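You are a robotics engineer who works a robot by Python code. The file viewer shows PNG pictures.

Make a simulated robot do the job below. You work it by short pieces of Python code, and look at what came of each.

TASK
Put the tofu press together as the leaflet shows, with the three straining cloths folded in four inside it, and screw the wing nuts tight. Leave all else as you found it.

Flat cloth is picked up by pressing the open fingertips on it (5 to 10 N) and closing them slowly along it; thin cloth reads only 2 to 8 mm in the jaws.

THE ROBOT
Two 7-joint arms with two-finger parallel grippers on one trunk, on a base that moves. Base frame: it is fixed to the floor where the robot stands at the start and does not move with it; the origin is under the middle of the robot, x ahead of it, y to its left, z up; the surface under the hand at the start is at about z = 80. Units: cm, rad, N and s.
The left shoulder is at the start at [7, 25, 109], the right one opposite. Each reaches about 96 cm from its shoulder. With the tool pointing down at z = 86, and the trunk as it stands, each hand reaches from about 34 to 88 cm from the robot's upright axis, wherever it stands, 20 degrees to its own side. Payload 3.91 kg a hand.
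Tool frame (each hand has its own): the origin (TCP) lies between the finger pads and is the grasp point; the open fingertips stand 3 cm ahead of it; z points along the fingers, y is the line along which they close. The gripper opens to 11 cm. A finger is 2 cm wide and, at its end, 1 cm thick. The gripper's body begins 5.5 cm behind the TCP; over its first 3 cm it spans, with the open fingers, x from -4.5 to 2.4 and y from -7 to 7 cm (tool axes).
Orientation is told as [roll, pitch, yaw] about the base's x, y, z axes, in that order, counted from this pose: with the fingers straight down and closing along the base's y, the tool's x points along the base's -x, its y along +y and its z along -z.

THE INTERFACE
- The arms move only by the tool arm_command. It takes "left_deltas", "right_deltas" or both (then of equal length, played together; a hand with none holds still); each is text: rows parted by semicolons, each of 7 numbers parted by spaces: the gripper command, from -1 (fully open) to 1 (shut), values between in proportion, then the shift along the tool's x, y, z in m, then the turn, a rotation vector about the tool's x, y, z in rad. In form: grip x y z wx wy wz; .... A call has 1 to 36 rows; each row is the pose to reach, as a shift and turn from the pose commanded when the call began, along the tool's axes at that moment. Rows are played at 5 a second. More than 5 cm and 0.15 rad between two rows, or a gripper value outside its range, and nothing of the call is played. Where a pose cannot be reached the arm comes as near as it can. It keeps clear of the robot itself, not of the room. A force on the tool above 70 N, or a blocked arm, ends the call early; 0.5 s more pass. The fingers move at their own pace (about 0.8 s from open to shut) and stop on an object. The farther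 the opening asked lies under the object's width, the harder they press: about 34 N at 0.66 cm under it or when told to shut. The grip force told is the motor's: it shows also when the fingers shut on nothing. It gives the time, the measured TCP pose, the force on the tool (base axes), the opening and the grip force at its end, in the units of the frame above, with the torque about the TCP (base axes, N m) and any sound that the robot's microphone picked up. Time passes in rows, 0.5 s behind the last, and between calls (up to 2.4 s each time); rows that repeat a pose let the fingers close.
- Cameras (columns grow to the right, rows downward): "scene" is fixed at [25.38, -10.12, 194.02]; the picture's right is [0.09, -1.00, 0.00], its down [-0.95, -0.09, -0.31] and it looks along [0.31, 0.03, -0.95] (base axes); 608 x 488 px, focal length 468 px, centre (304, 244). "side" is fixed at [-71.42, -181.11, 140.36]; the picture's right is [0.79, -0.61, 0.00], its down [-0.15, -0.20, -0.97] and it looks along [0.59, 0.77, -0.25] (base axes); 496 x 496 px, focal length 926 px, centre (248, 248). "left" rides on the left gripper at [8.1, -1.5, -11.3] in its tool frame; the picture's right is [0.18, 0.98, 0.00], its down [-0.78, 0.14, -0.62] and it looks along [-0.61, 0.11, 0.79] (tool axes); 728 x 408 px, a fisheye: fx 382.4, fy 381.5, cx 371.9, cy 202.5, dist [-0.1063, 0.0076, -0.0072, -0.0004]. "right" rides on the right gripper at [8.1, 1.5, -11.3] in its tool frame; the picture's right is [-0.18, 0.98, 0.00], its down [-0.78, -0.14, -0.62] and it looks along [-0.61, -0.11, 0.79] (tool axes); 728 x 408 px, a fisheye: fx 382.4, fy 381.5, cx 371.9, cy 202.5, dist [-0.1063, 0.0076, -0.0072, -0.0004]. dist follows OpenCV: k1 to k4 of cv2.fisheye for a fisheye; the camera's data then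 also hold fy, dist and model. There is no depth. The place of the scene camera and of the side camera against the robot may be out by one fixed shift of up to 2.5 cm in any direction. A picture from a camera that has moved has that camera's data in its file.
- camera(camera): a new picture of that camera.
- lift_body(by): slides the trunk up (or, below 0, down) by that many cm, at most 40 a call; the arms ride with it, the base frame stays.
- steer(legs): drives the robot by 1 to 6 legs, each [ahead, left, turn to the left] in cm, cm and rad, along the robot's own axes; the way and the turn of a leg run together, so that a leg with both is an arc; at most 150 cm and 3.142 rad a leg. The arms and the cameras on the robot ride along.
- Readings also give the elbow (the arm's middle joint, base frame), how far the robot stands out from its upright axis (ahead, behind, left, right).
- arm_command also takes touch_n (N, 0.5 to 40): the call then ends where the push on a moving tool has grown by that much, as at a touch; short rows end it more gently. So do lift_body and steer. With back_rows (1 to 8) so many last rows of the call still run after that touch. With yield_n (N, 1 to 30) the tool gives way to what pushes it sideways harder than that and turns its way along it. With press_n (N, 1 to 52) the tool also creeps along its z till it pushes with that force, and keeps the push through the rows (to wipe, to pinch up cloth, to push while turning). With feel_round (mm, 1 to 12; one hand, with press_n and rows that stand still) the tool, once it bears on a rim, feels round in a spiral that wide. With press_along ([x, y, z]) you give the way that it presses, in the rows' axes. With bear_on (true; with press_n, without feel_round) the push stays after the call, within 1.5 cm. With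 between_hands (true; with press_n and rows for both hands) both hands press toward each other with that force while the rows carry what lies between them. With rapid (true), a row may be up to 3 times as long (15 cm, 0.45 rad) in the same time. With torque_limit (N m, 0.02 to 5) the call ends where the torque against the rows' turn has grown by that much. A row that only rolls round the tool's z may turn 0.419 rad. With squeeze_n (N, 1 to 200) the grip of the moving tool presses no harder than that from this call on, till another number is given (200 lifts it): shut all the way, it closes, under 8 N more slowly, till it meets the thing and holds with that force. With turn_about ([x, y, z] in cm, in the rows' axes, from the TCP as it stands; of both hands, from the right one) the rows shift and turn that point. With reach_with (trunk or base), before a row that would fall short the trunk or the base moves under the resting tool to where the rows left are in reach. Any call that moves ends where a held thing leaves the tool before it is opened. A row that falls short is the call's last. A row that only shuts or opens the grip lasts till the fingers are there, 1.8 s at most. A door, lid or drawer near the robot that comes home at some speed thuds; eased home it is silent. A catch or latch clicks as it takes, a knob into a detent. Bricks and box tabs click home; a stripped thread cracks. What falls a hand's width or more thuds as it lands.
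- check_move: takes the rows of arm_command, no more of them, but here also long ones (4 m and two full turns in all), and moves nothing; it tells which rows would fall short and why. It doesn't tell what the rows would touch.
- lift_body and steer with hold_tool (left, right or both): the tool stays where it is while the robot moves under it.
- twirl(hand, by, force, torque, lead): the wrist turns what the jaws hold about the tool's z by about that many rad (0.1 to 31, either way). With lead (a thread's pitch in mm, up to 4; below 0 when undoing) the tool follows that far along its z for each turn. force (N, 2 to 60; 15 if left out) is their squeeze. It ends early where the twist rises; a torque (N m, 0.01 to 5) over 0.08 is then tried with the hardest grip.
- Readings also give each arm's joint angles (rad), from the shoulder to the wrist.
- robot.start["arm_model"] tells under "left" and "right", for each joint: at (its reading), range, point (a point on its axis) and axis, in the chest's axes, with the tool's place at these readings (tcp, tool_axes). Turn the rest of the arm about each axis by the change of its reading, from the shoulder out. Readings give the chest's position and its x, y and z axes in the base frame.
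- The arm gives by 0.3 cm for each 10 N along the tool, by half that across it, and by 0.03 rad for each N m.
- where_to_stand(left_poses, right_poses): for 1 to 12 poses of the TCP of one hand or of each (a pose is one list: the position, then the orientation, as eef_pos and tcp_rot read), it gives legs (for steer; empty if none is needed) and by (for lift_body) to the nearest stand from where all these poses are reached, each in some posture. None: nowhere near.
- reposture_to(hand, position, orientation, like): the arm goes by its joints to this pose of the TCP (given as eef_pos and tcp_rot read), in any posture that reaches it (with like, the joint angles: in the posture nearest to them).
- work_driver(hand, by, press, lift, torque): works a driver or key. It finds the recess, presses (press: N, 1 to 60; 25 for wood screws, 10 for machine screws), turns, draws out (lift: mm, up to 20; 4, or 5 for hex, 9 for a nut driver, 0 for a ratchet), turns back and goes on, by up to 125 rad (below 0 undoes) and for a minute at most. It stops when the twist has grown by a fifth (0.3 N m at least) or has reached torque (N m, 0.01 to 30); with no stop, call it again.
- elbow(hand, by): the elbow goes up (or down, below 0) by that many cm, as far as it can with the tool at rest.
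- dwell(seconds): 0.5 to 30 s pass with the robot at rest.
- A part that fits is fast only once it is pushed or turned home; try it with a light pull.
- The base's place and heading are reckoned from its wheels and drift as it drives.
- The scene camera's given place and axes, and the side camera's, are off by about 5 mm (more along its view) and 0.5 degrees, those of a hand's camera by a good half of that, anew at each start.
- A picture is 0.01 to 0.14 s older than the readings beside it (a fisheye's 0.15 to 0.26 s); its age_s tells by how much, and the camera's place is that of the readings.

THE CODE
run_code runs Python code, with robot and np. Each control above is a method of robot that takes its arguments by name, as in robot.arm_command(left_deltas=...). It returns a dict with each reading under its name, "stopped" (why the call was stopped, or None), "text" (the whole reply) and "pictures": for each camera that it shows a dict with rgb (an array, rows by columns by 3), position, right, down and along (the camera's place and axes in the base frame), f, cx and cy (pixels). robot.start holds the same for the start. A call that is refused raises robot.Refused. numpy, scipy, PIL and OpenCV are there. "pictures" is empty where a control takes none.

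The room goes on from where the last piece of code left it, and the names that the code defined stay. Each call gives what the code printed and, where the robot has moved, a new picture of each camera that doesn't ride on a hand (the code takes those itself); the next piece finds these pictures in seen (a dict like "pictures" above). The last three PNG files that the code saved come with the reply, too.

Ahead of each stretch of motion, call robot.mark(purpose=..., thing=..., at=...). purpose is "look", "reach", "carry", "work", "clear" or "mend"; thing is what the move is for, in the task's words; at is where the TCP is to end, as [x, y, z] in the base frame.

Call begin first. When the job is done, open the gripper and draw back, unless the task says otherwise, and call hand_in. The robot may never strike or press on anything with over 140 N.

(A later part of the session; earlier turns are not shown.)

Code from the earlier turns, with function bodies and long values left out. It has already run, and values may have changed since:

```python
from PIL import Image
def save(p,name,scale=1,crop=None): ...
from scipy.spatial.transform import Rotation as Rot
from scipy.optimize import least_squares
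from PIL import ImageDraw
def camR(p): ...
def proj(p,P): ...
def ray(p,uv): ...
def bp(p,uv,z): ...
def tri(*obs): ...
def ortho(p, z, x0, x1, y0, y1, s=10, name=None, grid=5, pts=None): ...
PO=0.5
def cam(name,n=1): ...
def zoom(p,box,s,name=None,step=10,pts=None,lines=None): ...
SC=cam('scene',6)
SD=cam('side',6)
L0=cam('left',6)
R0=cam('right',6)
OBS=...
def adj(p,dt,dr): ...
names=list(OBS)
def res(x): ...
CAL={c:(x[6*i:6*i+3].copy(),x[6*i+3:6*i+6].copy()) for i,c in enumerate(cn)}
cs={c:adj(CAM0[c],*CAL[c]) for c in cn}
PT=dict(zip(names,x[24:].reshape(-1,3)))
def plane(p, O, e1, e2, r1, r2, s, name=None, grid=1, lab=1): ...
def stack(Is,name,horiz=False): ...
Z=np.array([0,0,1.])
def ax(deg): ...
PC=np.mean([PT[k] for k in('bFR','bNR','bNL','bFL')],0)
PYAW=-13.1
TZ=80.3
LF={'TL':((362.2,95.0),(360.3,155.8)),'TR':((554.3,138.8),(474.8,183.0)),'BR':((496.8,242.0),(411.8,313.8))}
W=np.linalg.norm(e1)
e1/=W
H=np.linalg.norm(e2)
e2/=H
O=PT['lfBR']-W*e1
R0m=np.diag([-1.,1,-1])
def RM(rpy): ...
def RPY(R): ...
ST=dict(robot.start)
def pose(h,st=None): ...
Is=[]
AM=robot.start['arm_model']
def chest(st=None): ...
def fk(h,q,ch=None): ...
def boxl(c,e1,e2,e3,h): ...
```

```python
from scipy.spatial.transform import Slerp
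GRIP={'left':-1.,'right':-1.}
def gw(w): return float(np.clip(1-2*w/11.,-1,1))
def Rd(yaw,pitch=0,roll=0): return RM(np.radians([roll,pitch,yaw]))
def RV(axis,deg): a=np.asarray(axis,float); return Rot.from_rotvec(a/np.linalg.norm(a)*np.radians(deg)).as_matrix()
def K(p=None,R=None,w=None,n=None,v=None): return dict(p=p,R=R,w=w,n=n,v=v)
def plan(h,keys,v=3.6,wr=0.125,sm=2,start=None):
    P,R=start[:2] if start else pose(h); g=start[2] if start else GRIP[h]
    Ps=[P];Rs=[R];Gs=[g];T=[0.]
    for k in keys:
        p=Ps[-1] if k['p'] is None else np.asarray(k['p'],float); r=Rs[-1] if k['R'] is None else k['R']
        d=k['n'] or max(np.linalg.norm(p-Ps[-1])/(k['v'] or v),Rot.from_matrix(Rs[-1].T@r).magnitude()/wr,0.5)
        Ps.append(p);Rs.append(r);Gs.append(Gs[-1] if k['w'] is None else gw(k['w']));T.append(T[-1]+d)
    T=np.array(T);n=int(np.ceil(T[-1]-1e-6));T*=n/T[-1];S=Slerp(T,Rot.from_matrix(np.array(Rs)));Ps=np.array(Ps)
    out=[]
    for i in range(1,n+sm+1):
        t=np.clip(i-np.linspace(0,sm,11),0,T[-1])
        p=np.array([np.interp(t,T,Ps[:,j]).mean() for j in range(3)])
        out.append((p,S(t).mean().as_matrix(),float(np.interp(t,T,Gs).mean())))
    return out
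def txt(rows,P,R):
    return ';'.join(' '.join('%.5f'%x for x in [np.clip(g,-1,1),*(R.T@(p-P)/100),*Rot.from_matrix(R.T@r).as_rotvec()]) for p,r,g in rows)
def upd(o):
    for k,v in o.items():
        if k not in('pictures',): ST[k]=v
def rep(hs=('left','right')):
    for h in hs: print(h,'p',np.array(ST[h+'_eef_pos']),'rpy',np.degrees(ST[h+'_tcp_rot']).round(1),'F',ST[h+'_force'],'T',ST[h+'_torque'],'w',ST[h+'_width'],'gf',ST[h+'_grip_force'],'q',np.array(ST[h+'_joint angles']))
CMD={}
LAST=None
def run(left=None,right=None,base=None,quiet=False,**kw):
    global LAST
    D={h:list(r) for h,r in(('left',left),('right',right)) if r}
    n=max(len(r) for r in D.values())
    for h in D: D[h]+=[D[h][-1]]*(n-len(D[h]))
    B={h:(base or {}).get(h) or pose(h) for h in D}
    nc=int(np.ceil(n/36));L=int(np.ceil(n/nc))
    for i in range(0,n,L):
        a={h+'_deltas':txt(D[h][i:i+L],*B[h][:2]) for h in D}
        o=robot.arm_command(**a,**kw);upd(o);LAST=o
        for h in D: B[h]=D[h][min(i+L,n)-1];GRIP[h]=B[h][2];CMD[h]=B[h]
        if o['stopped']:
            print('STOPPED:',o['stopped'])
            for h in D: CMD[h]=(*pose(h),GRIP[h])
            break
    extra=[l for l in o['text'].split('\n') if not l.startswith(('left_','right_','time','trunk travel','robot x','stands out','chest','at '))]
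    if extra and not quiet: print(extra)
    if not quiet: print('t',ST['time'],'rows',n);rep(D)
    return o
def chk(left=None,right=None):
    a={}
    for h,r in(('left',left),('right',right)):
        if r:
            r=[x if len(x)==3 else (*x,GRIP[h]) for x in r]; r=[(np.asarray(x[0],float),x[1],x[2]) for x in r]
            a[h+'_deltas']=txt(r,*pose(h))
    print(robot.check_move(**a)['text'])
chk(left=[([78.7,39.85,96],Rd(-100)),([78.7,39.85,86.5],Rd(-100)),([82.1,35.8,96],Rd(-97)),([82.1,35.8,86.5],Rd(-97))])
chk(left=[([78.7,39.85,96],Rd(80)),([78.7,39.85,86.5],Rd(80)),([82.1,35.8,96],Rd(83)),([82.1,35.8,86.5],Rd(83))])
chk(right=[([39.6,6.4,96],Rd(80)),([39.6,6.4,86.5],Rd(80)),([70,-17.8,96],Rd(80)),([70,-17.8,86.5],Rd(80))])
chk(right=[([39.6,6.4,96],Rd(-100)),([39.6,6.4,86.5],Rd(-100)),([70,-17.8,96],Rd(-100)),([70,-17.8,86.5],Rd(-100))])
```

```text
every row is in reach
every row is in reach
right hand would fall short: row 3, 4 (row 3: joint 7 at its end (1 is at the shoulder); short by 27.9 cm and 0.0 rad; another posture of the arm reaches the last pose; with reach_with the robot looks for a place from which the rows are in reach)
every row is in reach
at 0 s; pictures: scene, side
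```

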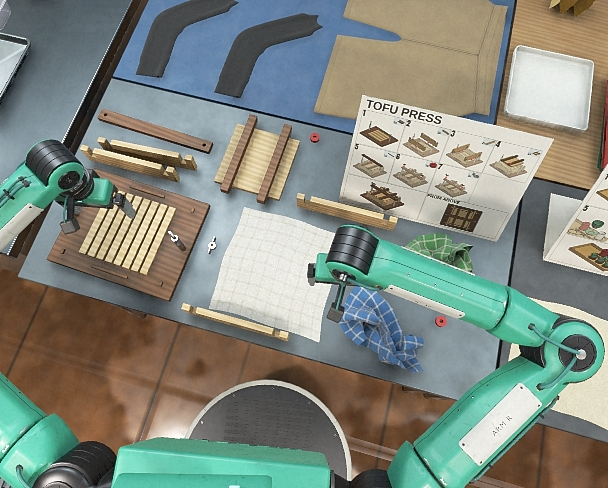

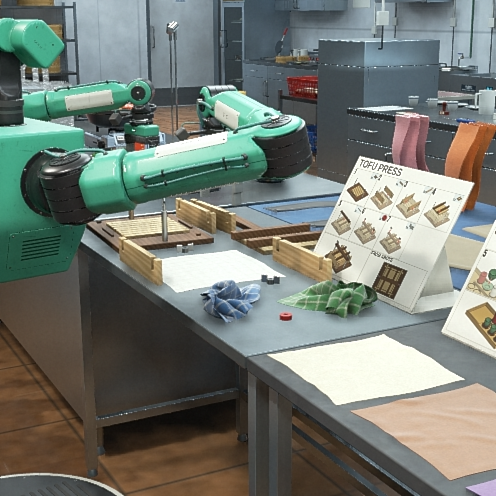

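```python
WL,WH,WT=25.8,5.8,1.4
WALL={'A':([78.7,39.85],-10.2),'B':([82.1,35.8],-7.3),'C':([70.0,-17.8],-10.3),'D':([39.6,6.4],-10.3)}
robot.mark(purpose='reach',thing='first side wall of the tofu press',at=[78.7,39.85,86.4])
run(left=plan('left',[K([78.7,39.85,97],Rd(-100.2),3.4)]))
def hcam(h,n=3):
    p=cam(h,n); p['tcp']=pose(h); p['w']=ST[h+'_width']; p['q']=np.array(ST[h+'_joint angles']); return p
L0['tcp']=pose('left',robot.start);R0['tcp']=pose('right',robot.start)
L1=hcam('left');save(L1,'a.png',2)
```

```text
["left joints allow a turn about the tool's z of: [1.396, -4.538]"]
t 4.7 rows 16
left p [78.61 39.86 97.09] rpy [  -0.1   -0.1 -100.3] F [0.2, -0.1, -0.3] T [0.01, 0.03, 0.0] w 3.29 gf 0.0 q [ 1.69  0.57 -1.61  0.76  1.62 -1.66 -1.56]
at 5 s; pictures: scene, side, a.png
```

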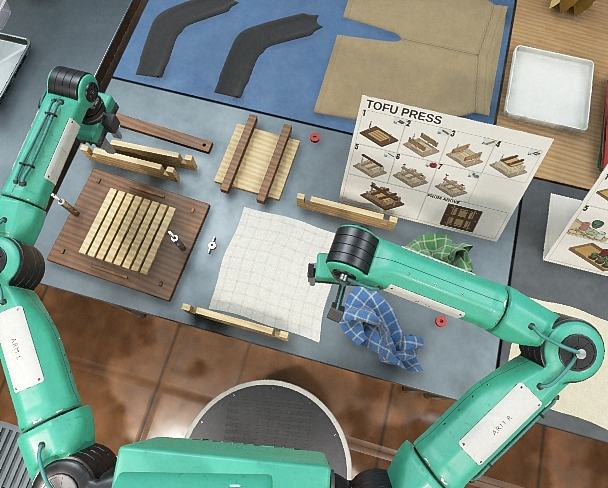

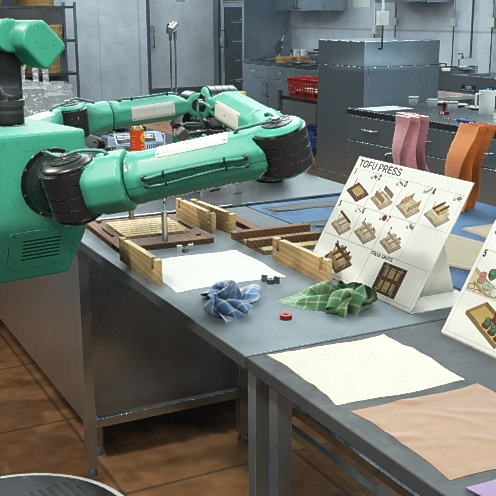

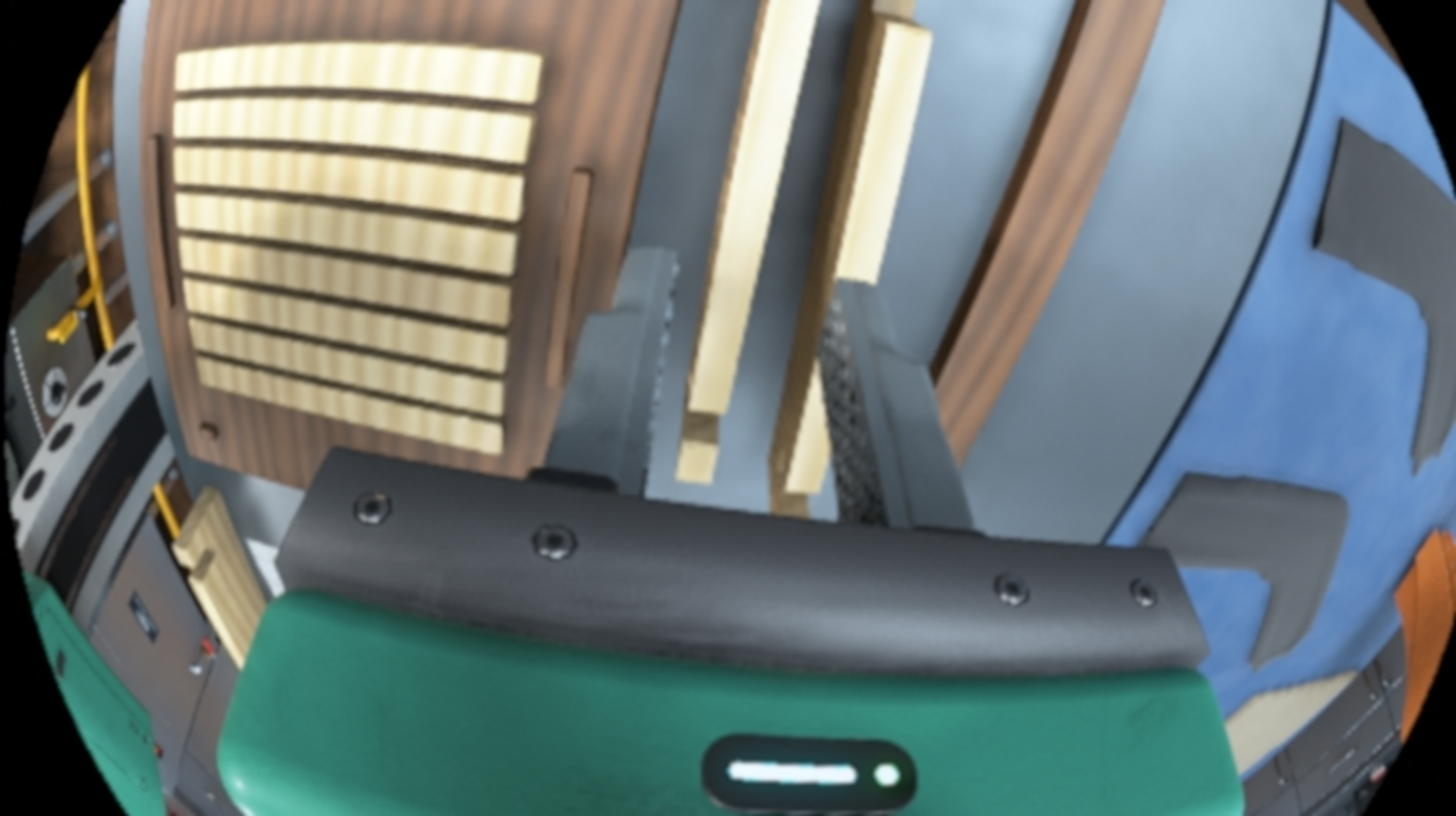

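```python
from scipy.ndimage import map_coordinates, gaussian_filter
def B_(x0,x1,y0,y1,z0,z1): return np.array([[x0,y0,z0],[x1,y1,z1]],float)
def rect(x0,x1,y0,y1,z): 
    c=[(x0,y0,z),(x1,y0,z),(x1,y1,z),(x0,y1,z)]; return [(c[i],c[(i+1)%4]) for i in range(4)]
G=dict(bx=13.3,by=16.7,bt=1.75,s=9.3,sh=1.0,gap=0.4,rib0=11.0,ribw=0.6,ribl=4.95,rh=0.5,st0=13.0,post=14.8,wl=12.9,wh=5.8,wt=0.7,n0=9.4,n1=11.0)
def m_base(g):
    # origin: middle of the plate's top; x=a (ahead), y=b (left)
    bx=[B_(-g['bx'],g['bx'],-g['by'],g['by'],-g['bt'],0)];ed=rect(-g['bx'],g['bx'],-g['by'],g['by'],0)
    pw=(2*g['s']+g['gap'])/8
    for i in range(8):
        y0=-g['s']+i*pw;y1=y0+pw-g['gap'];bx.append(B_(-g['s'],g['s'],y0,y1,0,g['sh']));ed+=rect(-g['s'],g['s'],y0,y1,g['sh'])
    for s in(-1,1):
        a,b=sorted([s*g['rib0'],s*(g['rib0']+g['ribw'])]);bx.append(B_(a,b,-g['ribl'],g['ribl'],0,g['rh']))
        bx.append(B_(-.9,.9,s*g['post']-.9,s*g['post']+.9,0,12.5))
    return bx,ed
def m_wall(g):
    # origin: middle of the wall; x=normal, y=along, z=toward the notches
    t,l,h=g['wt'],g['wl'],g['wh']/2
    bx=[B_(-t,t,-l,l,-h,0)];ed=rect(-t,t,-l,l,-h)
    for y0,y1 in((-l,-g['n1']),(-g['n0'],g['n0']),(g['n1'],l)):
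        bx.append(B_(-t,t,y0,y1,0,h));ed+=rect(-t,t,y0,y1,h)
    for s in(-t,t):
        for y in(-l,l): ed.append(((s,y,-h),(s,y,h)))
    return bx,ed
def m_hand(w):
    bx=[B_(-4.5,2.5,-7.2,7.2,-12,-5.3)];ed=[]
    for s in(-1,1):
        a,b=sorted([s*w/2,s*(w/2+1.0)]);bx.append(B_(-1.05,1.05,a,b,-6,3.05))
        a,b=sorted([s*w/2,s*(w/2+1.5)]);bx.append(B_(-1.05,1.05,a,b,-6,0.1))
        a,b=sorted([s*(w/2+.4),s*(w/2+1.8)]);bx.append(B_(-1.6,1.6,a,b,-6,-4.4))
    return bx,ed
def occluded(o,P,objs,grow=0.0):
    occ=np.zeros(len(P),bool)
    for (c,R),bxs,gr in objs:
        ol=(o-c)@R;d=(P-c)@R-ol;d=np.where(np.abs(d)<1e-9,1e-9,d);L=np.linalg.norm(d,axis=1)
        for b in bxs:
            t0=(b[0]-gr-ol)/d;t1=(b[1]+gr-ol)/d
            tn=np.minimum(t0,t1).max(1);tf=np.maximum(t0,t1).min(1)
            occ|=(tn<tf)&(tf>0)&(tn<1-0.03/L)
    return occ
def samp(ed,step=0.5,trim=0.25):
    idx=[];ts=[]
    for i,(A,B) in enumerate(ed):
        L=np.linalg.norm(np.subtract(B,A));n=max(int((L-2*trim)/step),2)
        for t in np.linspace(trim/L,1-trim/L,n): idx.append(i);ts.append(t)
    return np.array(idx),np.array(ts)
def epts(ed,idx,ts):
    E=np.array(ed,float);d=E[idx,1]-E[idx,0]
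    return E[idx,0]+d*ts[:,None],d/np.linalg.norm(d,axis=1)[:,None]
def lin(p):
    if '_lin' not in p: p['_lin']=gaussian_filter((np.asarray(p['rgb'],float)/255)**1.0,(0.6,0.6,0))
    return p['_lin']
def measure(p,P,D,r=3,thr=0.025):
    uv=proj(p,P);t=proj(p,P+0.05*D)-uv;t/=np.maximum(np.linalg.norm(t,axis=1),1e-9)[:,None];n=np.stack([-t[:,1],t[:,0]],1)
    s=np.arange(-r-1,r+1.01,0.25);im=lin(p);H,W=im.shape[:2];prof=0
    for k in(-1,0,1):
        q=uv[:,None]+s[None,:,None]*n[:,None]+k*t[:,None]
        prof=prof+np.stack([map_coordinates(im[...,c],[q[...,1]-PO,q[...,0]-PO],order=1,mode='nearest') for c in range(3)],-1)/3
    g=np.linalg.norm(prof[:,4:]-prof[:,:-4],axis=2)/np.sqrt(3);ss=s[2:-2]
    pk=(g[:,1:-1]>=g[:,:-2])&(g[:,1:-1]>g[:,2:]);sc=np.where(pk,g[:,1:-1]*np.exp(-0.5*(ss[1:-1]/(0.8*r))**2),0)
    j=sc.argmax(1)+1;I=np.arange(len(P));a,b,c=g[I,j-1],g[I,j],g[I,j+1]
    off=ss[j]+0.25*np.clip(0.5*(a-c)/np.minimum(a-2*b+c,-1e-9),-1,1)
    ok=(sc.max(1)>0)&(b>thr)&(uv[:,0]>4)&(uv[:,0]<W-4)&(uv[:,1]>4)&(uv[:,1]<H-4)
    if p.get('model')=='fisheye': ok&=np.hypot(uv[:,0]-p['cx'],uv[:,1]-p['cy'])<335
    return uv+off[:,None]*n,n,ok
def Rz(d): return RV(Z,d)
OBJ={'base':(np.array([PC[0],PC[1],82.06]),Rz(PYAW))}
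for k,(c,y) in WALL.items(): OBJ[k]=(np.array([*c,TZ+2.9]),Rz(y))
MOD={'base':m_base,'A':m_wall,'B':m_wall,'C':m_wall,'D':m_wall}
def occl(p,OB=None,g=None):
    OB=OB or OBJ;o=[(OB[k],MOD[k](g or G)[0],-0.02) for k in OB]
    if 'tcp' in p: o.append((p['tcp'],m_hand(p['w'])[0],0.1))
    return o+p.get('extra',[])
def wire(p,keys,OB=None):
    OB=OB or OBJ;out=[]
    for k in keys:
        ed=MOD[k](G)[1];i,t=samp(ed,0.2,0.01);P,_=epts(ed,i,t);P=P@OB[k][1].T+OB[k][0]
        out.append(P[~occluded(np.asarray(p['position']),P,occl(p,OB))])
    return np.vstack(out)
def show(p,keys,box,s,name=None,OB=None):
    I=zoom(p,box,s,None,20);d=ImageDraw.Draw(I)
    for u,v in proj(p,wire(p,keys,OB)):
        a,b=(u-box[0])*s,(v-box[1])*s;d.rectangle([a-.5,b-.5,a+.5,b+.5],fill=(255,0,255))
    if name:I.save(name)
    return I
L0['w']=11;R0['w']=11
show(L1,['base','A','B'],(60,0,520,280),3.5,'a.png')
P,R=L1['tcp']
plane(L1,P+R[:,0]*1.0,R[:,1],R[:,2],(-5,5),(-5,4),90,'b.png')
```

```text
at 5 s; pictures: a.png, b.png
```

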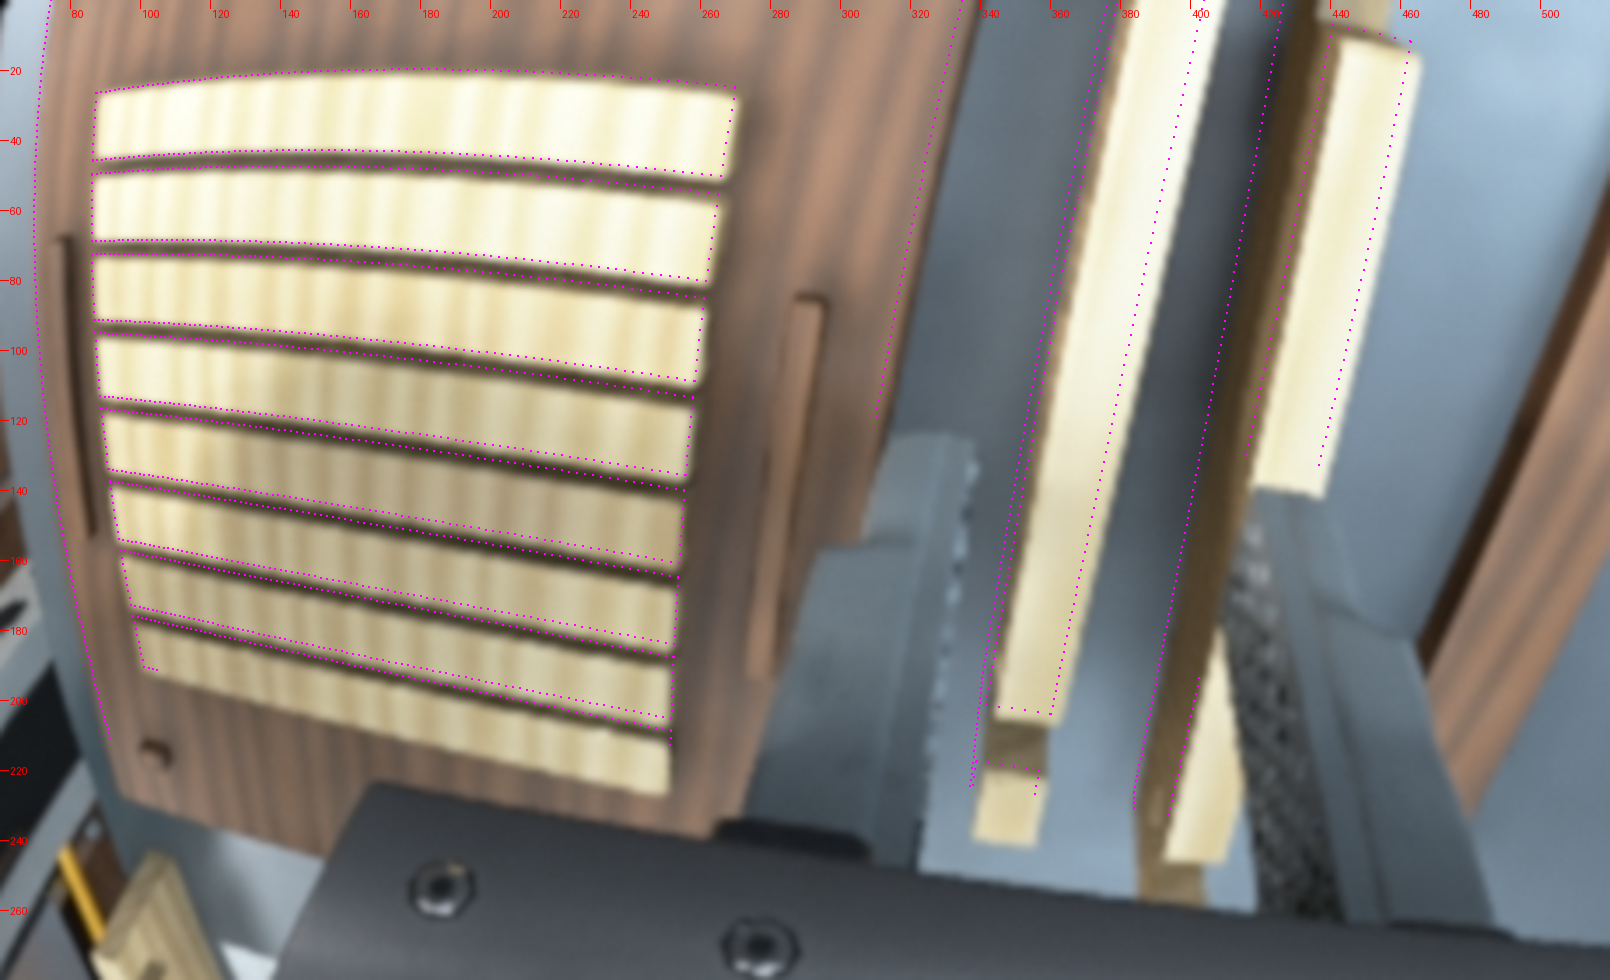

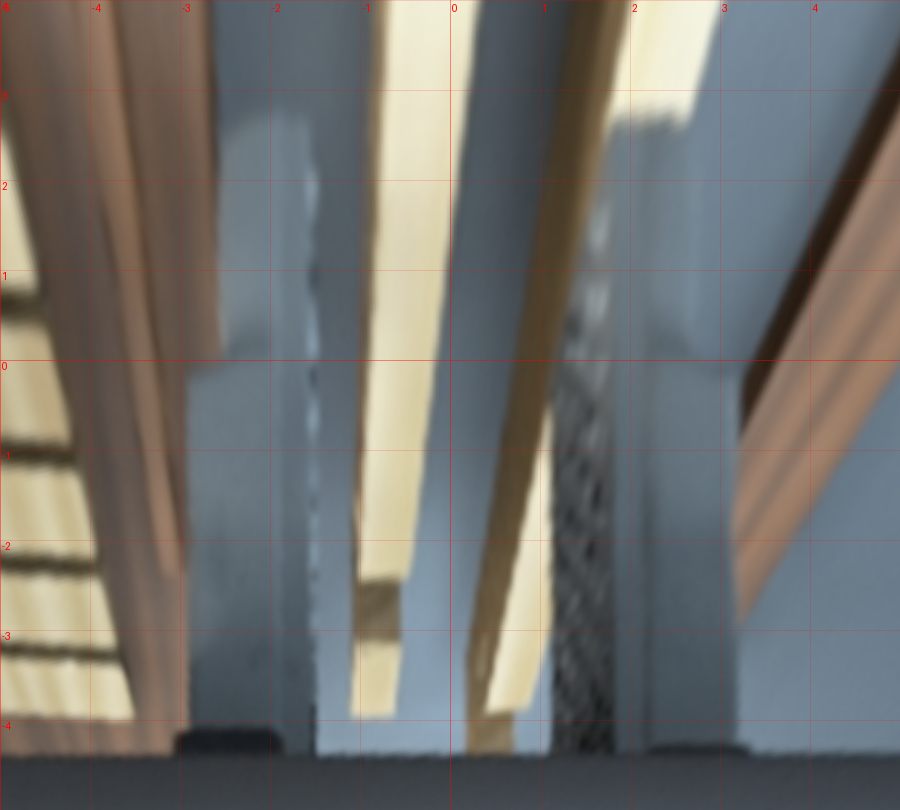

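```python
SC1=cam('scene',6);SD1=cam('side',6)
def m_hand(w):
    bx=[B_(-4.5,2.1,-7.2,7.2,-12,-5.5)];ed=[]
    for s in(-1,1):
        a,b=sorted([s*w/2,s*(w/2+1.0)]);bx.append(B_(-1.0,1.0,a,b,-6,3.0))
        a,b=sorted([s*w/2,s*(w/2+1.5)]);bx.append(B_(-1.0,1.0,a,b,-6,0.0))
        a,b=sorted([s*(w/2+.4),s*(w/2+1.8)]);bx.append(B_(-1.3,1.3,a,b,-6,-4.5))
    return bx,ed
HE={'left':np.zeros(6),'right':np.zeros(6)}
def rv(v): return Rot.from_rotvec(v).as_matrix()
def hc(p,he=None,e=None):
    # hand picture with the fitted mount (tool axes) and an optional error of the told pose
    he=HE[p['name']] if he is None else he
    P,R=p['tcp'];q=dict(p);pos=R.T@(np.asarray(p['position'])-P)+he[:3];A=rv(he[3:])@R.T@camR(p).T
    if e is not None: P=P+e[:3];R=rv(e[3:])@R
    q['position']=P+R@pos;q['right'],q['down'],q['along']=(R@A).T;q['tcp']=(P,R)
    return q
def fpix(p,y,z): P,R=p['tcp'];return proj(p,P+R@np.array([1,y,z]))
FOBS=[(L0,[((-6.65,-.05),(1,-7,0)),((6.9,-.08),(1,7,0)),((-5.3,2.8),(1,-5.5,3)),((5.5,2.78),(1,5.5,3)),((-4.5,-.2),(-1,-5.5,3)),((4.1,-.2),(-1,5.5,3))]),
(L1,[((-2.92,-.1),(1,-3.145,0)),((3.2,-.15),(1,3.145,0)),((-1.52,2.8),(1,-1.645,3)),((1.8,2.72),(1,1.645,3))]),
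(R0,[((-7.2,-.1),(1,-7,0)),((7.08,-.08),(1,7,0)),((-5.8,2.92),(1,-5.5,3)),((5.68,2.98),(1,5.5,3)),((-4.25,-.2),(-1,-5.5,3)),((4.8,-.15),(-1,5.5,3))])]
FOBS=[(p,np.array([fpix(p,*a) for a,b in l]),np.array([b for a,b in l],float)) for p,l in FOBS]
for p in(L0,L1,R0,SC,SD,SC1,SD1): lin(p)
GK=['bx','by','s','sh','gap','wl','wh','wt','n0','n1','bt']
HP=[L0,L1,R0];okeys=['base','A','B','C','D']
ptn=[n for n in names if n in('pRt','pRs','nut1','nut2','wFL','wFR','wNR','red1','red2','barR','barL','gc','stFR','stNL')]
def unpack(x):
    i=0
    def t(n):
        nonlocal i;i+=n;return x[i-n:i]
    d=dict(sc=t(6),sd=t(6),left=t(6),right=t(6),e=[t(6) for _ in HP],tz=t(1)[0]);g=dict(G);g.update(zip(GK,t(len(GK))));d['g']=g
    ob={}
    for k in okeys:
        v=t(3);ob[k]=(np.array([v[0],v[1],d['tz']+(g['bt'] if k=='base' else g['wh']/2)]),Rz(v[2]))
    d['ob']=ob;d['pt']=t(3*len(ptn)).reshape(-1,3)
    d['cams']=[hc(p,d[p['name']],e) for p,e in zip(HP,d['e'])]+[adj(SC1,d['sc'][:3],d['sc'][3:]),adj(SD1,d['sd'][:3],d['sd'][3:])]
    return d
x=np.r_[np.r_[CAL['sc']],np.r_[CAL['sd']],np.zeros(12),np.r_[CAL['L']],np.zeros(6),np.r_[CAL['R']],TZ,[G[k] for k in GK],PC[0],PC[1],PYAW,np.ravel([[*WALL[k][0],WALL[k][1]] for k in 'ABCD']),np.ravel([PT[n] for n in ptn])]
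G0=dict(G)
for it,rr in enumerate((4,3,2,1.5)):
    d=unpack(x);M=[]
    for ci,p in enumerate(d['cams']):
        oc=occl(p,d['ob'],d['g'])
        for k in okeys:
            if ci==4 and k in('B',): continue
            ed=MOD[k](d['g'])[1];i,t=samp(ed,0.6 if ci<3 else 1.0);P,D=epts(ed,i,t);c,R=d['ob'][k];P=P@R.T+c;D=D@R.T
            vis=~occluded(np.asarray(p['position']),P,oc)
            if k=='base' and ci>=2: vis&=(i<4)|((i-4)%2==1) if ci!=4 else (i<4)
            m,n,ok=measure(p,P,D,rr if ci<3 else min(rr,1.5),0.04);ok&=vis
            if ok.sum():M.append((ci,k,i[ok],t[ok],m[ok],n[ok]))
    def res(x):
        d=unpack(x);r=[];E={k:MOD[k](d['g'])[1] for k in('base','A')}
        for ci,k,i,t,m,n in M:
            P,_=epts(E['base' if k=='base' else 'A'],i,t);c,R=d['ob'][k]
            r.append(((proj(d['cams'][ci],P@R.T+c)-m)*n).sum(1)/(0.6 if ci<3 else 0.5))
        cm=dict(L=0,R=2,sc=3,sd=4)
        for nme,P in zip(ptn,d['pt']):
            for c,uv in OBS[nme].items(): r.append((proj(d['cams'][cm[c]],P)-uv)/0.5)
        for p,uv,X in FOBS:
            q=hc(p,d[p['name']]);r.append(((proj(q,X@p['tcp'][1].T+p['tcp'][0])-uv)/1.0).ravel())
        for c in('sc','sd'): r+=[d[c][:3]/1.5,d[c][3:]/0.009]
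        for c in('left','right'): r+=[d[c][:3]/0.25,d[c][3:]/0.005]
        for e in d['e']: r+=[e[:3]/0.2,e[3:]/0.004]
        r.append(np.array([d['g'][k]-G0[k] for k in GK])/0.2)
        return np.concatenate(r)
    sol=least_squares(res,x,loss='soft_l1',x_scale='jac',max_nfev=15);x=sol.x
    print(it,len(sol.fun),np.median(np.abs(sol.fun)))
d=unpack(x)
for c in('sc','sd','left','right'):print(c,d[c][:3],np.degrees(d[c][3:]))
for e in d['e']:print('e',e[:3],np.degrees(e[3:]))
print(d['tz'],{k:round(v,2) for k,v in d['g'].items()})
def yawof(R): return np.degrees(np.arctan2(R[1,0],R[0,0]))
for k in okeys:print(k,d['ob'][k][0],round(yawof(d['ob'][k][1]),2))
for n,P in zip(ptn,d['pt']):print(n,P)
```

```text
0 2399 0.3859357450606807
1 2417 0.24303677787717914
2 2410 0.24551529388530463
3 2440 0.2396947026953163
sc [-0.72 -1.31  0.94] [ 0.15  0.21 -0.19]
sd [0.01 0.67 1.17] [ 0.02  0.29 -0.34]
left [ 0.12 -0.2  -0.13] [-0.07  0.11 -0.15]
right [-0.14  0.06  0.45] [ 0.08 -0.3   0.06]
e [-0.03  0.03 -0.08] [ 0.29 -0.15  0.14]
e [ 0.06 -0.06 -0.18] [ 0.52  0.16 -0.03]
e [-0.02  0.04  0.45] [-0.24 -0.19  0.1 ]
80.27696800976184 {'bx': np.float64(13.34), 'by': np.float64(16.71), 'bt': np.float64(1.91), 's': np.float64(9.25), 'sh': np.float64(1.03), 'gap': np.float64(0.49), 'rib0': 11.0, 'ribw': 0.6, 'ribl': 4.95, 'rh': 0.5, 'st0': 13.0, 'post': 14.8, 'wl': np.float64(12.85), 'wh': np.float64(5.96), 'wt': np.float64(0.72), 'n0': np.float64(9.35), 'n1': np.float64(10.94)}
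base [60.47 36.87 82.19] -13.36
A [78.85 39.87 83.26] -10.4
B [82.13 35.84 83.26] -7.65
C [ 70.06 -17.84  83.26] -10.51
D [39.63  6.42 83.26] -10.58
pRt [56.97 22.46 94.59]
pRs [57.02 22.43 90.41]
nut1 [58.8  15.45 81.49]
nut2 [ 57.96 -21.09  81.61]
wFL [70.5   8.79 80.31]
wFR [ 64.48 -18.97  80.35]
wNR [ 37.09 -13.74  80.38]
stFR [67.33 21.52 82.84]
stNL [53.56 52.2  83.05]
red1 [ 44.58 -42.65  81.4 ]
red2 [92.31 -8.11 81.26]
barR [87.04 21.82 81.66]
barL [93.9  50.64 81.92]
gc [ 50.12 -32.7   80.44]
at 5 s; pictures: none, as the robot has not moved
```

```python
HE={'left':d['left'].copy(),'right':d['right'].copy()};CAL['sc']=(d['sc'][:3].copy(),d['sc'][3:].copy());CAL['sd']=(d['sd'][:3].copy(),d['sd'][3:].copy())
G.update(d['g']);OBJ=dict(d['ob']);TZ=d['tz'];PT.update(zip(ptn,d['pt']));E1=d['e'][1].copy()
def told(P,R,e): return np.asarray(P,float)-e[:3],rv(e[3:]).T@R
def fcam(name,n=4):
    c={'scene':'sc','side':'sd'}[name];return adj(cam(name,n),*CAL[c])
cA=OBJ['A'][0];gz=TZ+G['wh']+0.3
P,R=told([cA[0],cA[1],gz],Rd(yawof(OBJ['A'][1])-90),E1)
run(left=plan('left',[K(P+[0,0,4],R),K(P,R,v=2.0)])+[(P,R,1.0)]*2)
L2=hcam('left');save(L2,'a.png',1.5)
```

```text
["left joints allow a turn about the tool's z of: [1.396, -4.538]"]
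t 6.9 rows 8
left p [78.82 39.91 86.76] rpy [   0.4   -0.5 -100.2] F [0.5, -0.1, -0.1] T [-0.01, 0.08, 0.01] w 1.35 gf 33.7 q [ 1.55  0.58 -1.62  0.77  1.61 -1.5  -1.56]
at 7 s; pictures: scene, side, a.png
```

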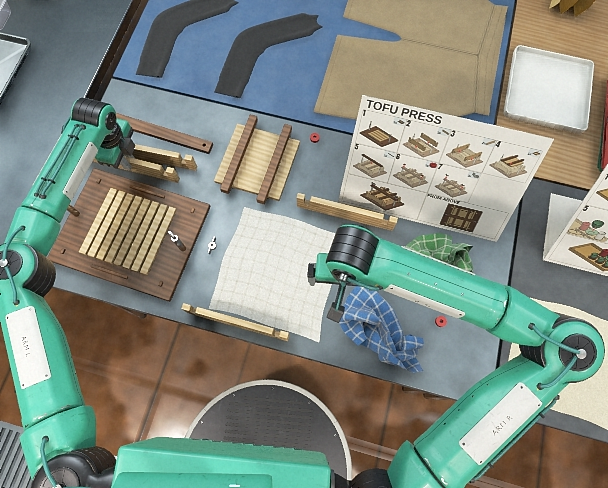

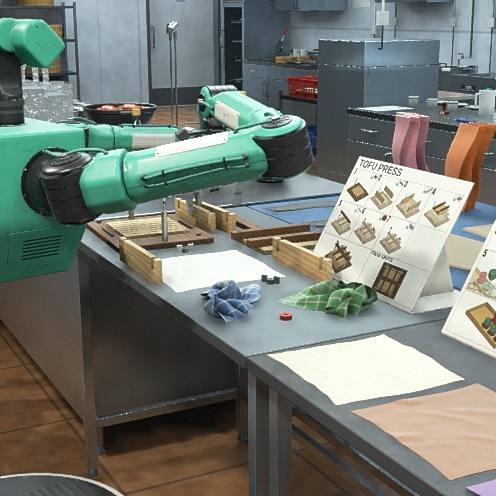

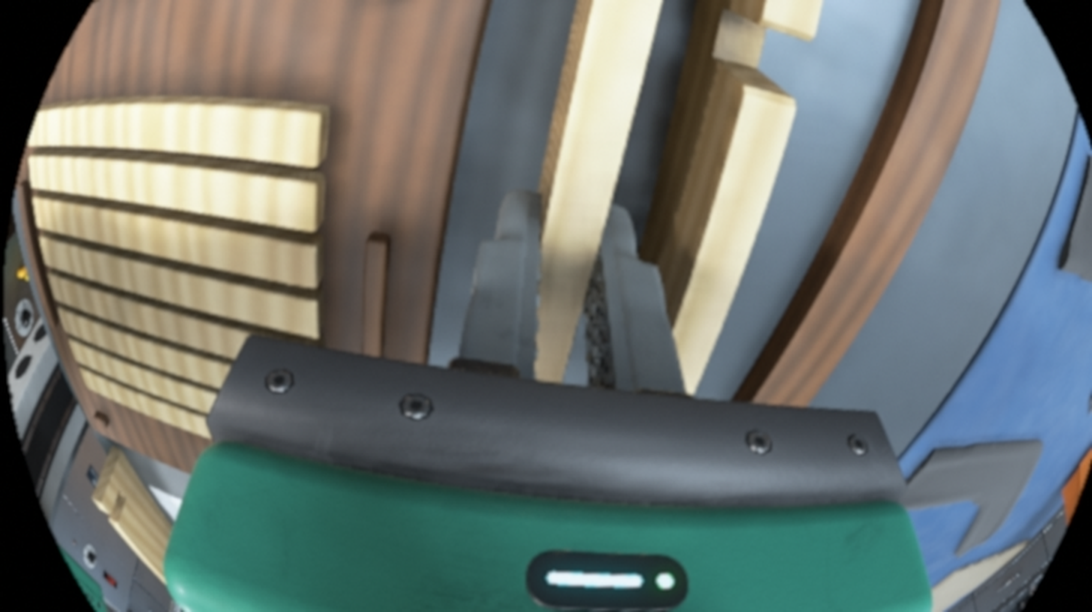

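```python
def gather(p,keys,OB,rr,thr=0.04,step=0.5):
    oc=occl(p,OB);M=[]
    for k in keys:
        ed=MOD[k](G)[1];i,t=samp(ed,step);Pl,D=epts(ed,i,t);c,R=OB[k];P=Pl@R.T+c;D=D@R.T
        m,n,ok=measure(p,P,D,rr,thr);ok&=~occluded(np.asarray(p['position']),P,oc)
        if ok.sum():M.append((k,Pl[ok],m[ok],n[ok]))
    return M
def fit_e(p,keys,e0=None,rs=(5,3,2,1.5),OB=None,sp=0.3,sr=0.006):
    OB=OB or OBJ;lin(p);e=np.zeros(6) if e0 is None else e0.copy();ep=e.copy()
    for rr in rs:
        M=gather(hc(p,None,e),keys,OB,rr)
        def res(e):
            q=hc(p,None,e)
            return np.concatenate([((proj(q,Pl@OB[k][1].T+OB[k][0])-m)*n).sum(1)/0.8 for k,Pl,m,n in M]+[(e-ep)[:3]/sp,(e-ep)[3:]/sr])
        s=least_squares(res,e,loss='soft_l1',x_scale='jac');e=s.x
    print('e',e[:3],np.degrees(e[3:]),'n',len(s.fun),'med px',round(0.8*np.median(np.abs(s.fun)),2));return e
def fit_obj(ps,k,OB=None,dof=(1,1,0,0,0,1),rs=(5,3,2,1.5),sp=0.5,sr=0.03,thr=0.04):
    # ps: corrected pictures; dof in the thing's own axes
    OB=dict(OB or OBJ);c0,R0_=OB[k];dof=np.array(dof,bool);x=np.zeros(dof.sum())
    def T(x):
        v=np.zeros(6);v[dof]=x;return (c0+R0_@v[:3],R0_@rv(v[3:])),v
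    for rr in rs:
        OB[k]=T(x)[0];M=[(p,m) for p in ps for m in gather(p,[k],OB,rr if 'tcp' in p else min(rr,2),thr)]
        def res(x):
            (c,R),v=T(x)
            return np.concatenate([((proj(p,Pl@R.T+c)-m)*n).sum(1)/0.8 for p,(_,Pl,m,n) in M]+[v[:3]/sp,v[3:]/sr])
        s=least_squares(res,x,loss='soft_l1',x_scale='jac');x=s.x
    o,v=T(x);print(k,'moved (own axes)',v[:3],np.degrees(v[3:]),'->',o[0],round(yawof(o[1]),2),'n',len(s.fun),'med px',round(0.8*np.median(np.abs(s.fun)),2));return o
E2=fit_e(L2,['base','B'],E1)
q=hc(L2,None,E2);OBJ['A']=fit_obj([q],'A',dof=(1,0,0,0,1,1))
def inhand(q,o): P,R=q['tcp'];return R.T@(o[0]-P),R.T@o[1]
def tool_for(o,ih): R=o[1]@ih[1].T;return o[0]-R@ih[0],R
IH=inhand(q,OBJ['A']);print(IH[0],IH[1].round(3))
def inpress(a,b,z): return OBJ['base'][0]+OBJ['base'][1]@np.array([a,b,z])
def seat(a,b,R=np.eye(3)): return inpress(a,b,G['wh']/2),OBJ['base'][1]@R
P,R=tool_for(seat(-10.15,0),IH);print(P,np.degrees(RPY(R)))
P0=pose('left')[0]
robot.mark(purpose='carry',thing='first side wall of the tofu press',at=P.round(1).tolist())
hi=103.5
run(left=plan('left',[K(P0+[0,0,3],v=2.5),K([P0[0]-2,P0[1]+.3,hi-4]),K([P0[0]-8,P0[1],hi]),K([P[0]+4,P[1]-.8,hi],R),K([P[0],P[1],hi-4]),K(P+[0,0,3])]))
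L3=hcam('left');save(L3,'a.png',1.5)
```

```text
e [-0.19  0.04 -0.09] [0.51 0.01 0.04] n 420 med px 0.13
A moved (own axes) [-0.21  0.    0.  ] [ 0.   -0.4   0.08] -> [78.65 39.91 83.26] -10.33 n 39 med px 0.12
[-0.04  0.    3.41] [[-0.  1. -0.]
 [ 1.  0. -0.]
 [-0. -0. -1.]]
[50.6  39.26 88.58] [  -0.11   -0.02 -103.21]
STOPPED: stopped in row 13 (left hand): the held thing left the tool; the commanded pose is now the measured one
["left joints allow a turn about the tool's z of: [1.92, -4.014]", 'heard: thud', 'stopped in row 13 (left hand): the held thing left the tool; the commanded pose is now the measured one']
t 10.0 rows 17
left p [ 53.02  38.8  101.5 ] rpy [  -0.1    0.1 -103.1] F [0.0, -0.3, 0.0] T [0.05, 0.0, 0.0] w 0.0 gf 26.5 q [ 1.82  1.17 -1.57  1.87  1.73 -1.76 -1.08]
at 10 s; pictures: scene, side, a.png
```

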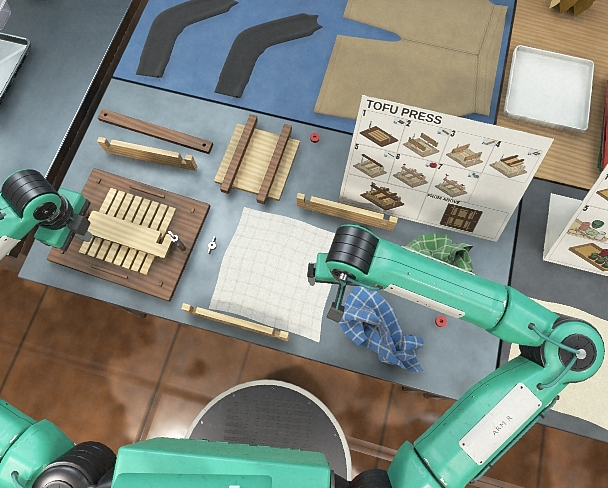

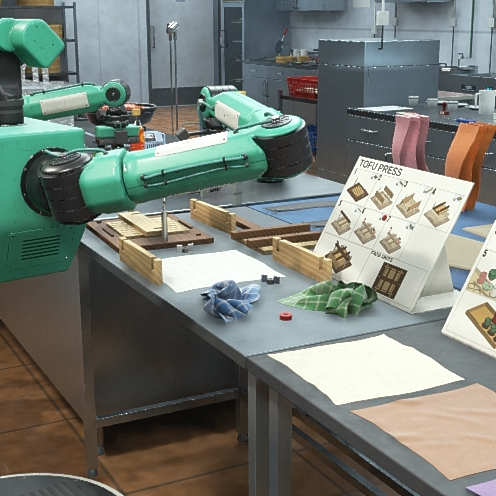

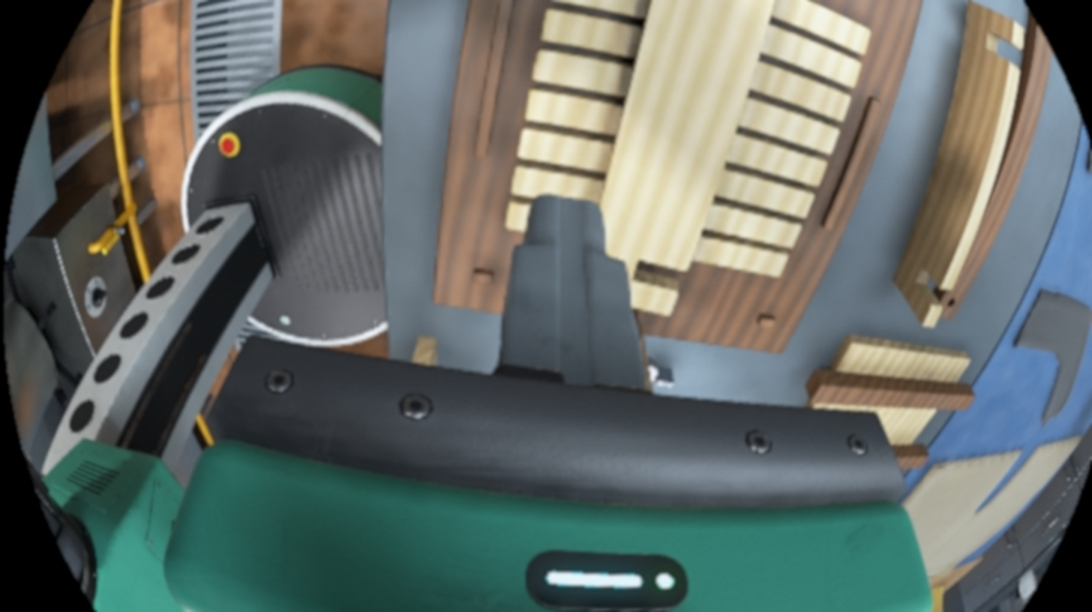

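```python
print(LAST['text']);print(GRIP)
rows=plan('left',[K(P0+[0,0,3],v=2.5),K([P0[0]-2,P0[1]+.3,hi-4]),K([P0[0]-8,P0[1],hi]),K([P[0]+4,P[1]-.8,hi],R),K([P[0],P[1],hi-4]),K(P+[0,0,3])],start=(*L2['tcp'],1.0))
for r in rows:print(r[0],np.degrees(RPY(r[1])),r[2])
SC2=fcam('scene');SD2=fcam('side')
s1=adj(SC1,*CAL['sc'])
l0=hc(L0,None,d['e'][0])
pl=inpress(0,14.8,0)
stack([show(SC2,['base','B'],(30,120,250,320),4),zoom(s1,(30,170,110,250),10,pts=[pl,pl+[0,0,8.2],pl+[0,0,12.4]])],'a.png',True)
zoom(SD2,(70,170,250,290),8,'b.png')
print(tri((l0,(569,216.2)),(s1,(52.5,196))))
```

```text
time: 10.0
left_eef_pos: [53.02, 38.8, 101.5]
left_tcp_rot: [-0.002, 0.002, -1.799]
left_force: [0.0, -0.3, 0.0]
left_torque: [0.05, 0.0, 0.0]
left_width: 0.0
left_grip_force: 26.5
left_joint angles: [1.82, 1.169, -1.571, 1.869, 1.731, -1.763, -1.084]
left_elbow: [24.01, 60.99, 113.4]
right_eef_pos: [47.34, -17.02, 102.89]
right_tcp_rot: [0.002, 0.007, -0.009]
right_force: [0.1, 0.0, -0.2]
right_torque: [0.0, 0.01, 0.0]
right_width: 11.0
right_grip_force: 0.0
right_joint angles: [1.848, 0.789, -1.527, 2.072, -1.278, 1.686, -1.829]
right_elbow: [35.39, -52.0, 117.3]
left joints allow a turn about the tool's z of: [1.92, -4.014]
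trunk travel left (down, up): [-52.6, 41.4]
robot x, y, heading: [-0.2, 0.27, -0.002]
stands out: [59.0, 29.0, 68.0, 59.0]
chest position: [0.43, 0.06, 109.03]
chest axes: [[1.0, 0.0, -0.0039], [0.0, 1.0, -0.0004], [0.0039, 0.0004, 1.0]]
heard: thud
stopped in row 13 (left hand): the held thing left the tool; the commanded pose is now the measured one
{'left': 1.0, 'right': -1.0}
[78.82 39.91 87.41] [   0.4    -0.52 -100.21] 1.0
[78.71 39.93 89.3 ] [   0.4    -0.52 -100.21] 1.0
[78.29 39.99 92.27] [   0.4    -0.52 -100.21] 1.0
[77.62 40.09 95.6 ] [   0.4    -0.52 -100.21] 1.0
[76.5  40.14 98.66] [   0.4    -0.52 -100.21] 1.0
[ 74.41  40.09 101.07] [   0.4    -0.52 -100.21] 1.0
[ 71.5   39.92 102.69] [   0.38   -0.5  -100.31] 1.0
[ 68.31  39.68 103.44] [   0.32   -0.43 -100.69] 1.0
[ 64.92  39.38 103.5 ] [   0.22   -0.33 -101.3 ] 1.0
[ 61.5   39.08 103.5 ] [   0.11   -0.23 -101.93] 1.0
[ 58.09  38.77 103.5 ] [   0.01   -0.12 -102.56] 1.0
[ 54.94  38.67 102.87] [  -0.07   -0.05 -103.03] 1.0
[ 52.35  38.91 101.11] [  -0.11   -0.02 -103.21] 1.0
[50.94 39.19 98.29] [  -0.11   -0.02 -103.21] 1.0
[50.6  39.26 95.01] [  -0.11   -0.02 -103.21] 1.0
[50.6  39.26 92.51] [  -0.11   -0.02 -103.21] 1.0
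[50.6  39.26 91.58] [  -0.11   -0.02 -103.21] 1.0
(array([63.42, 50.86, 95.05]), [0.09, 0.09])
at 10 s; pictures: a.png, b.png
```

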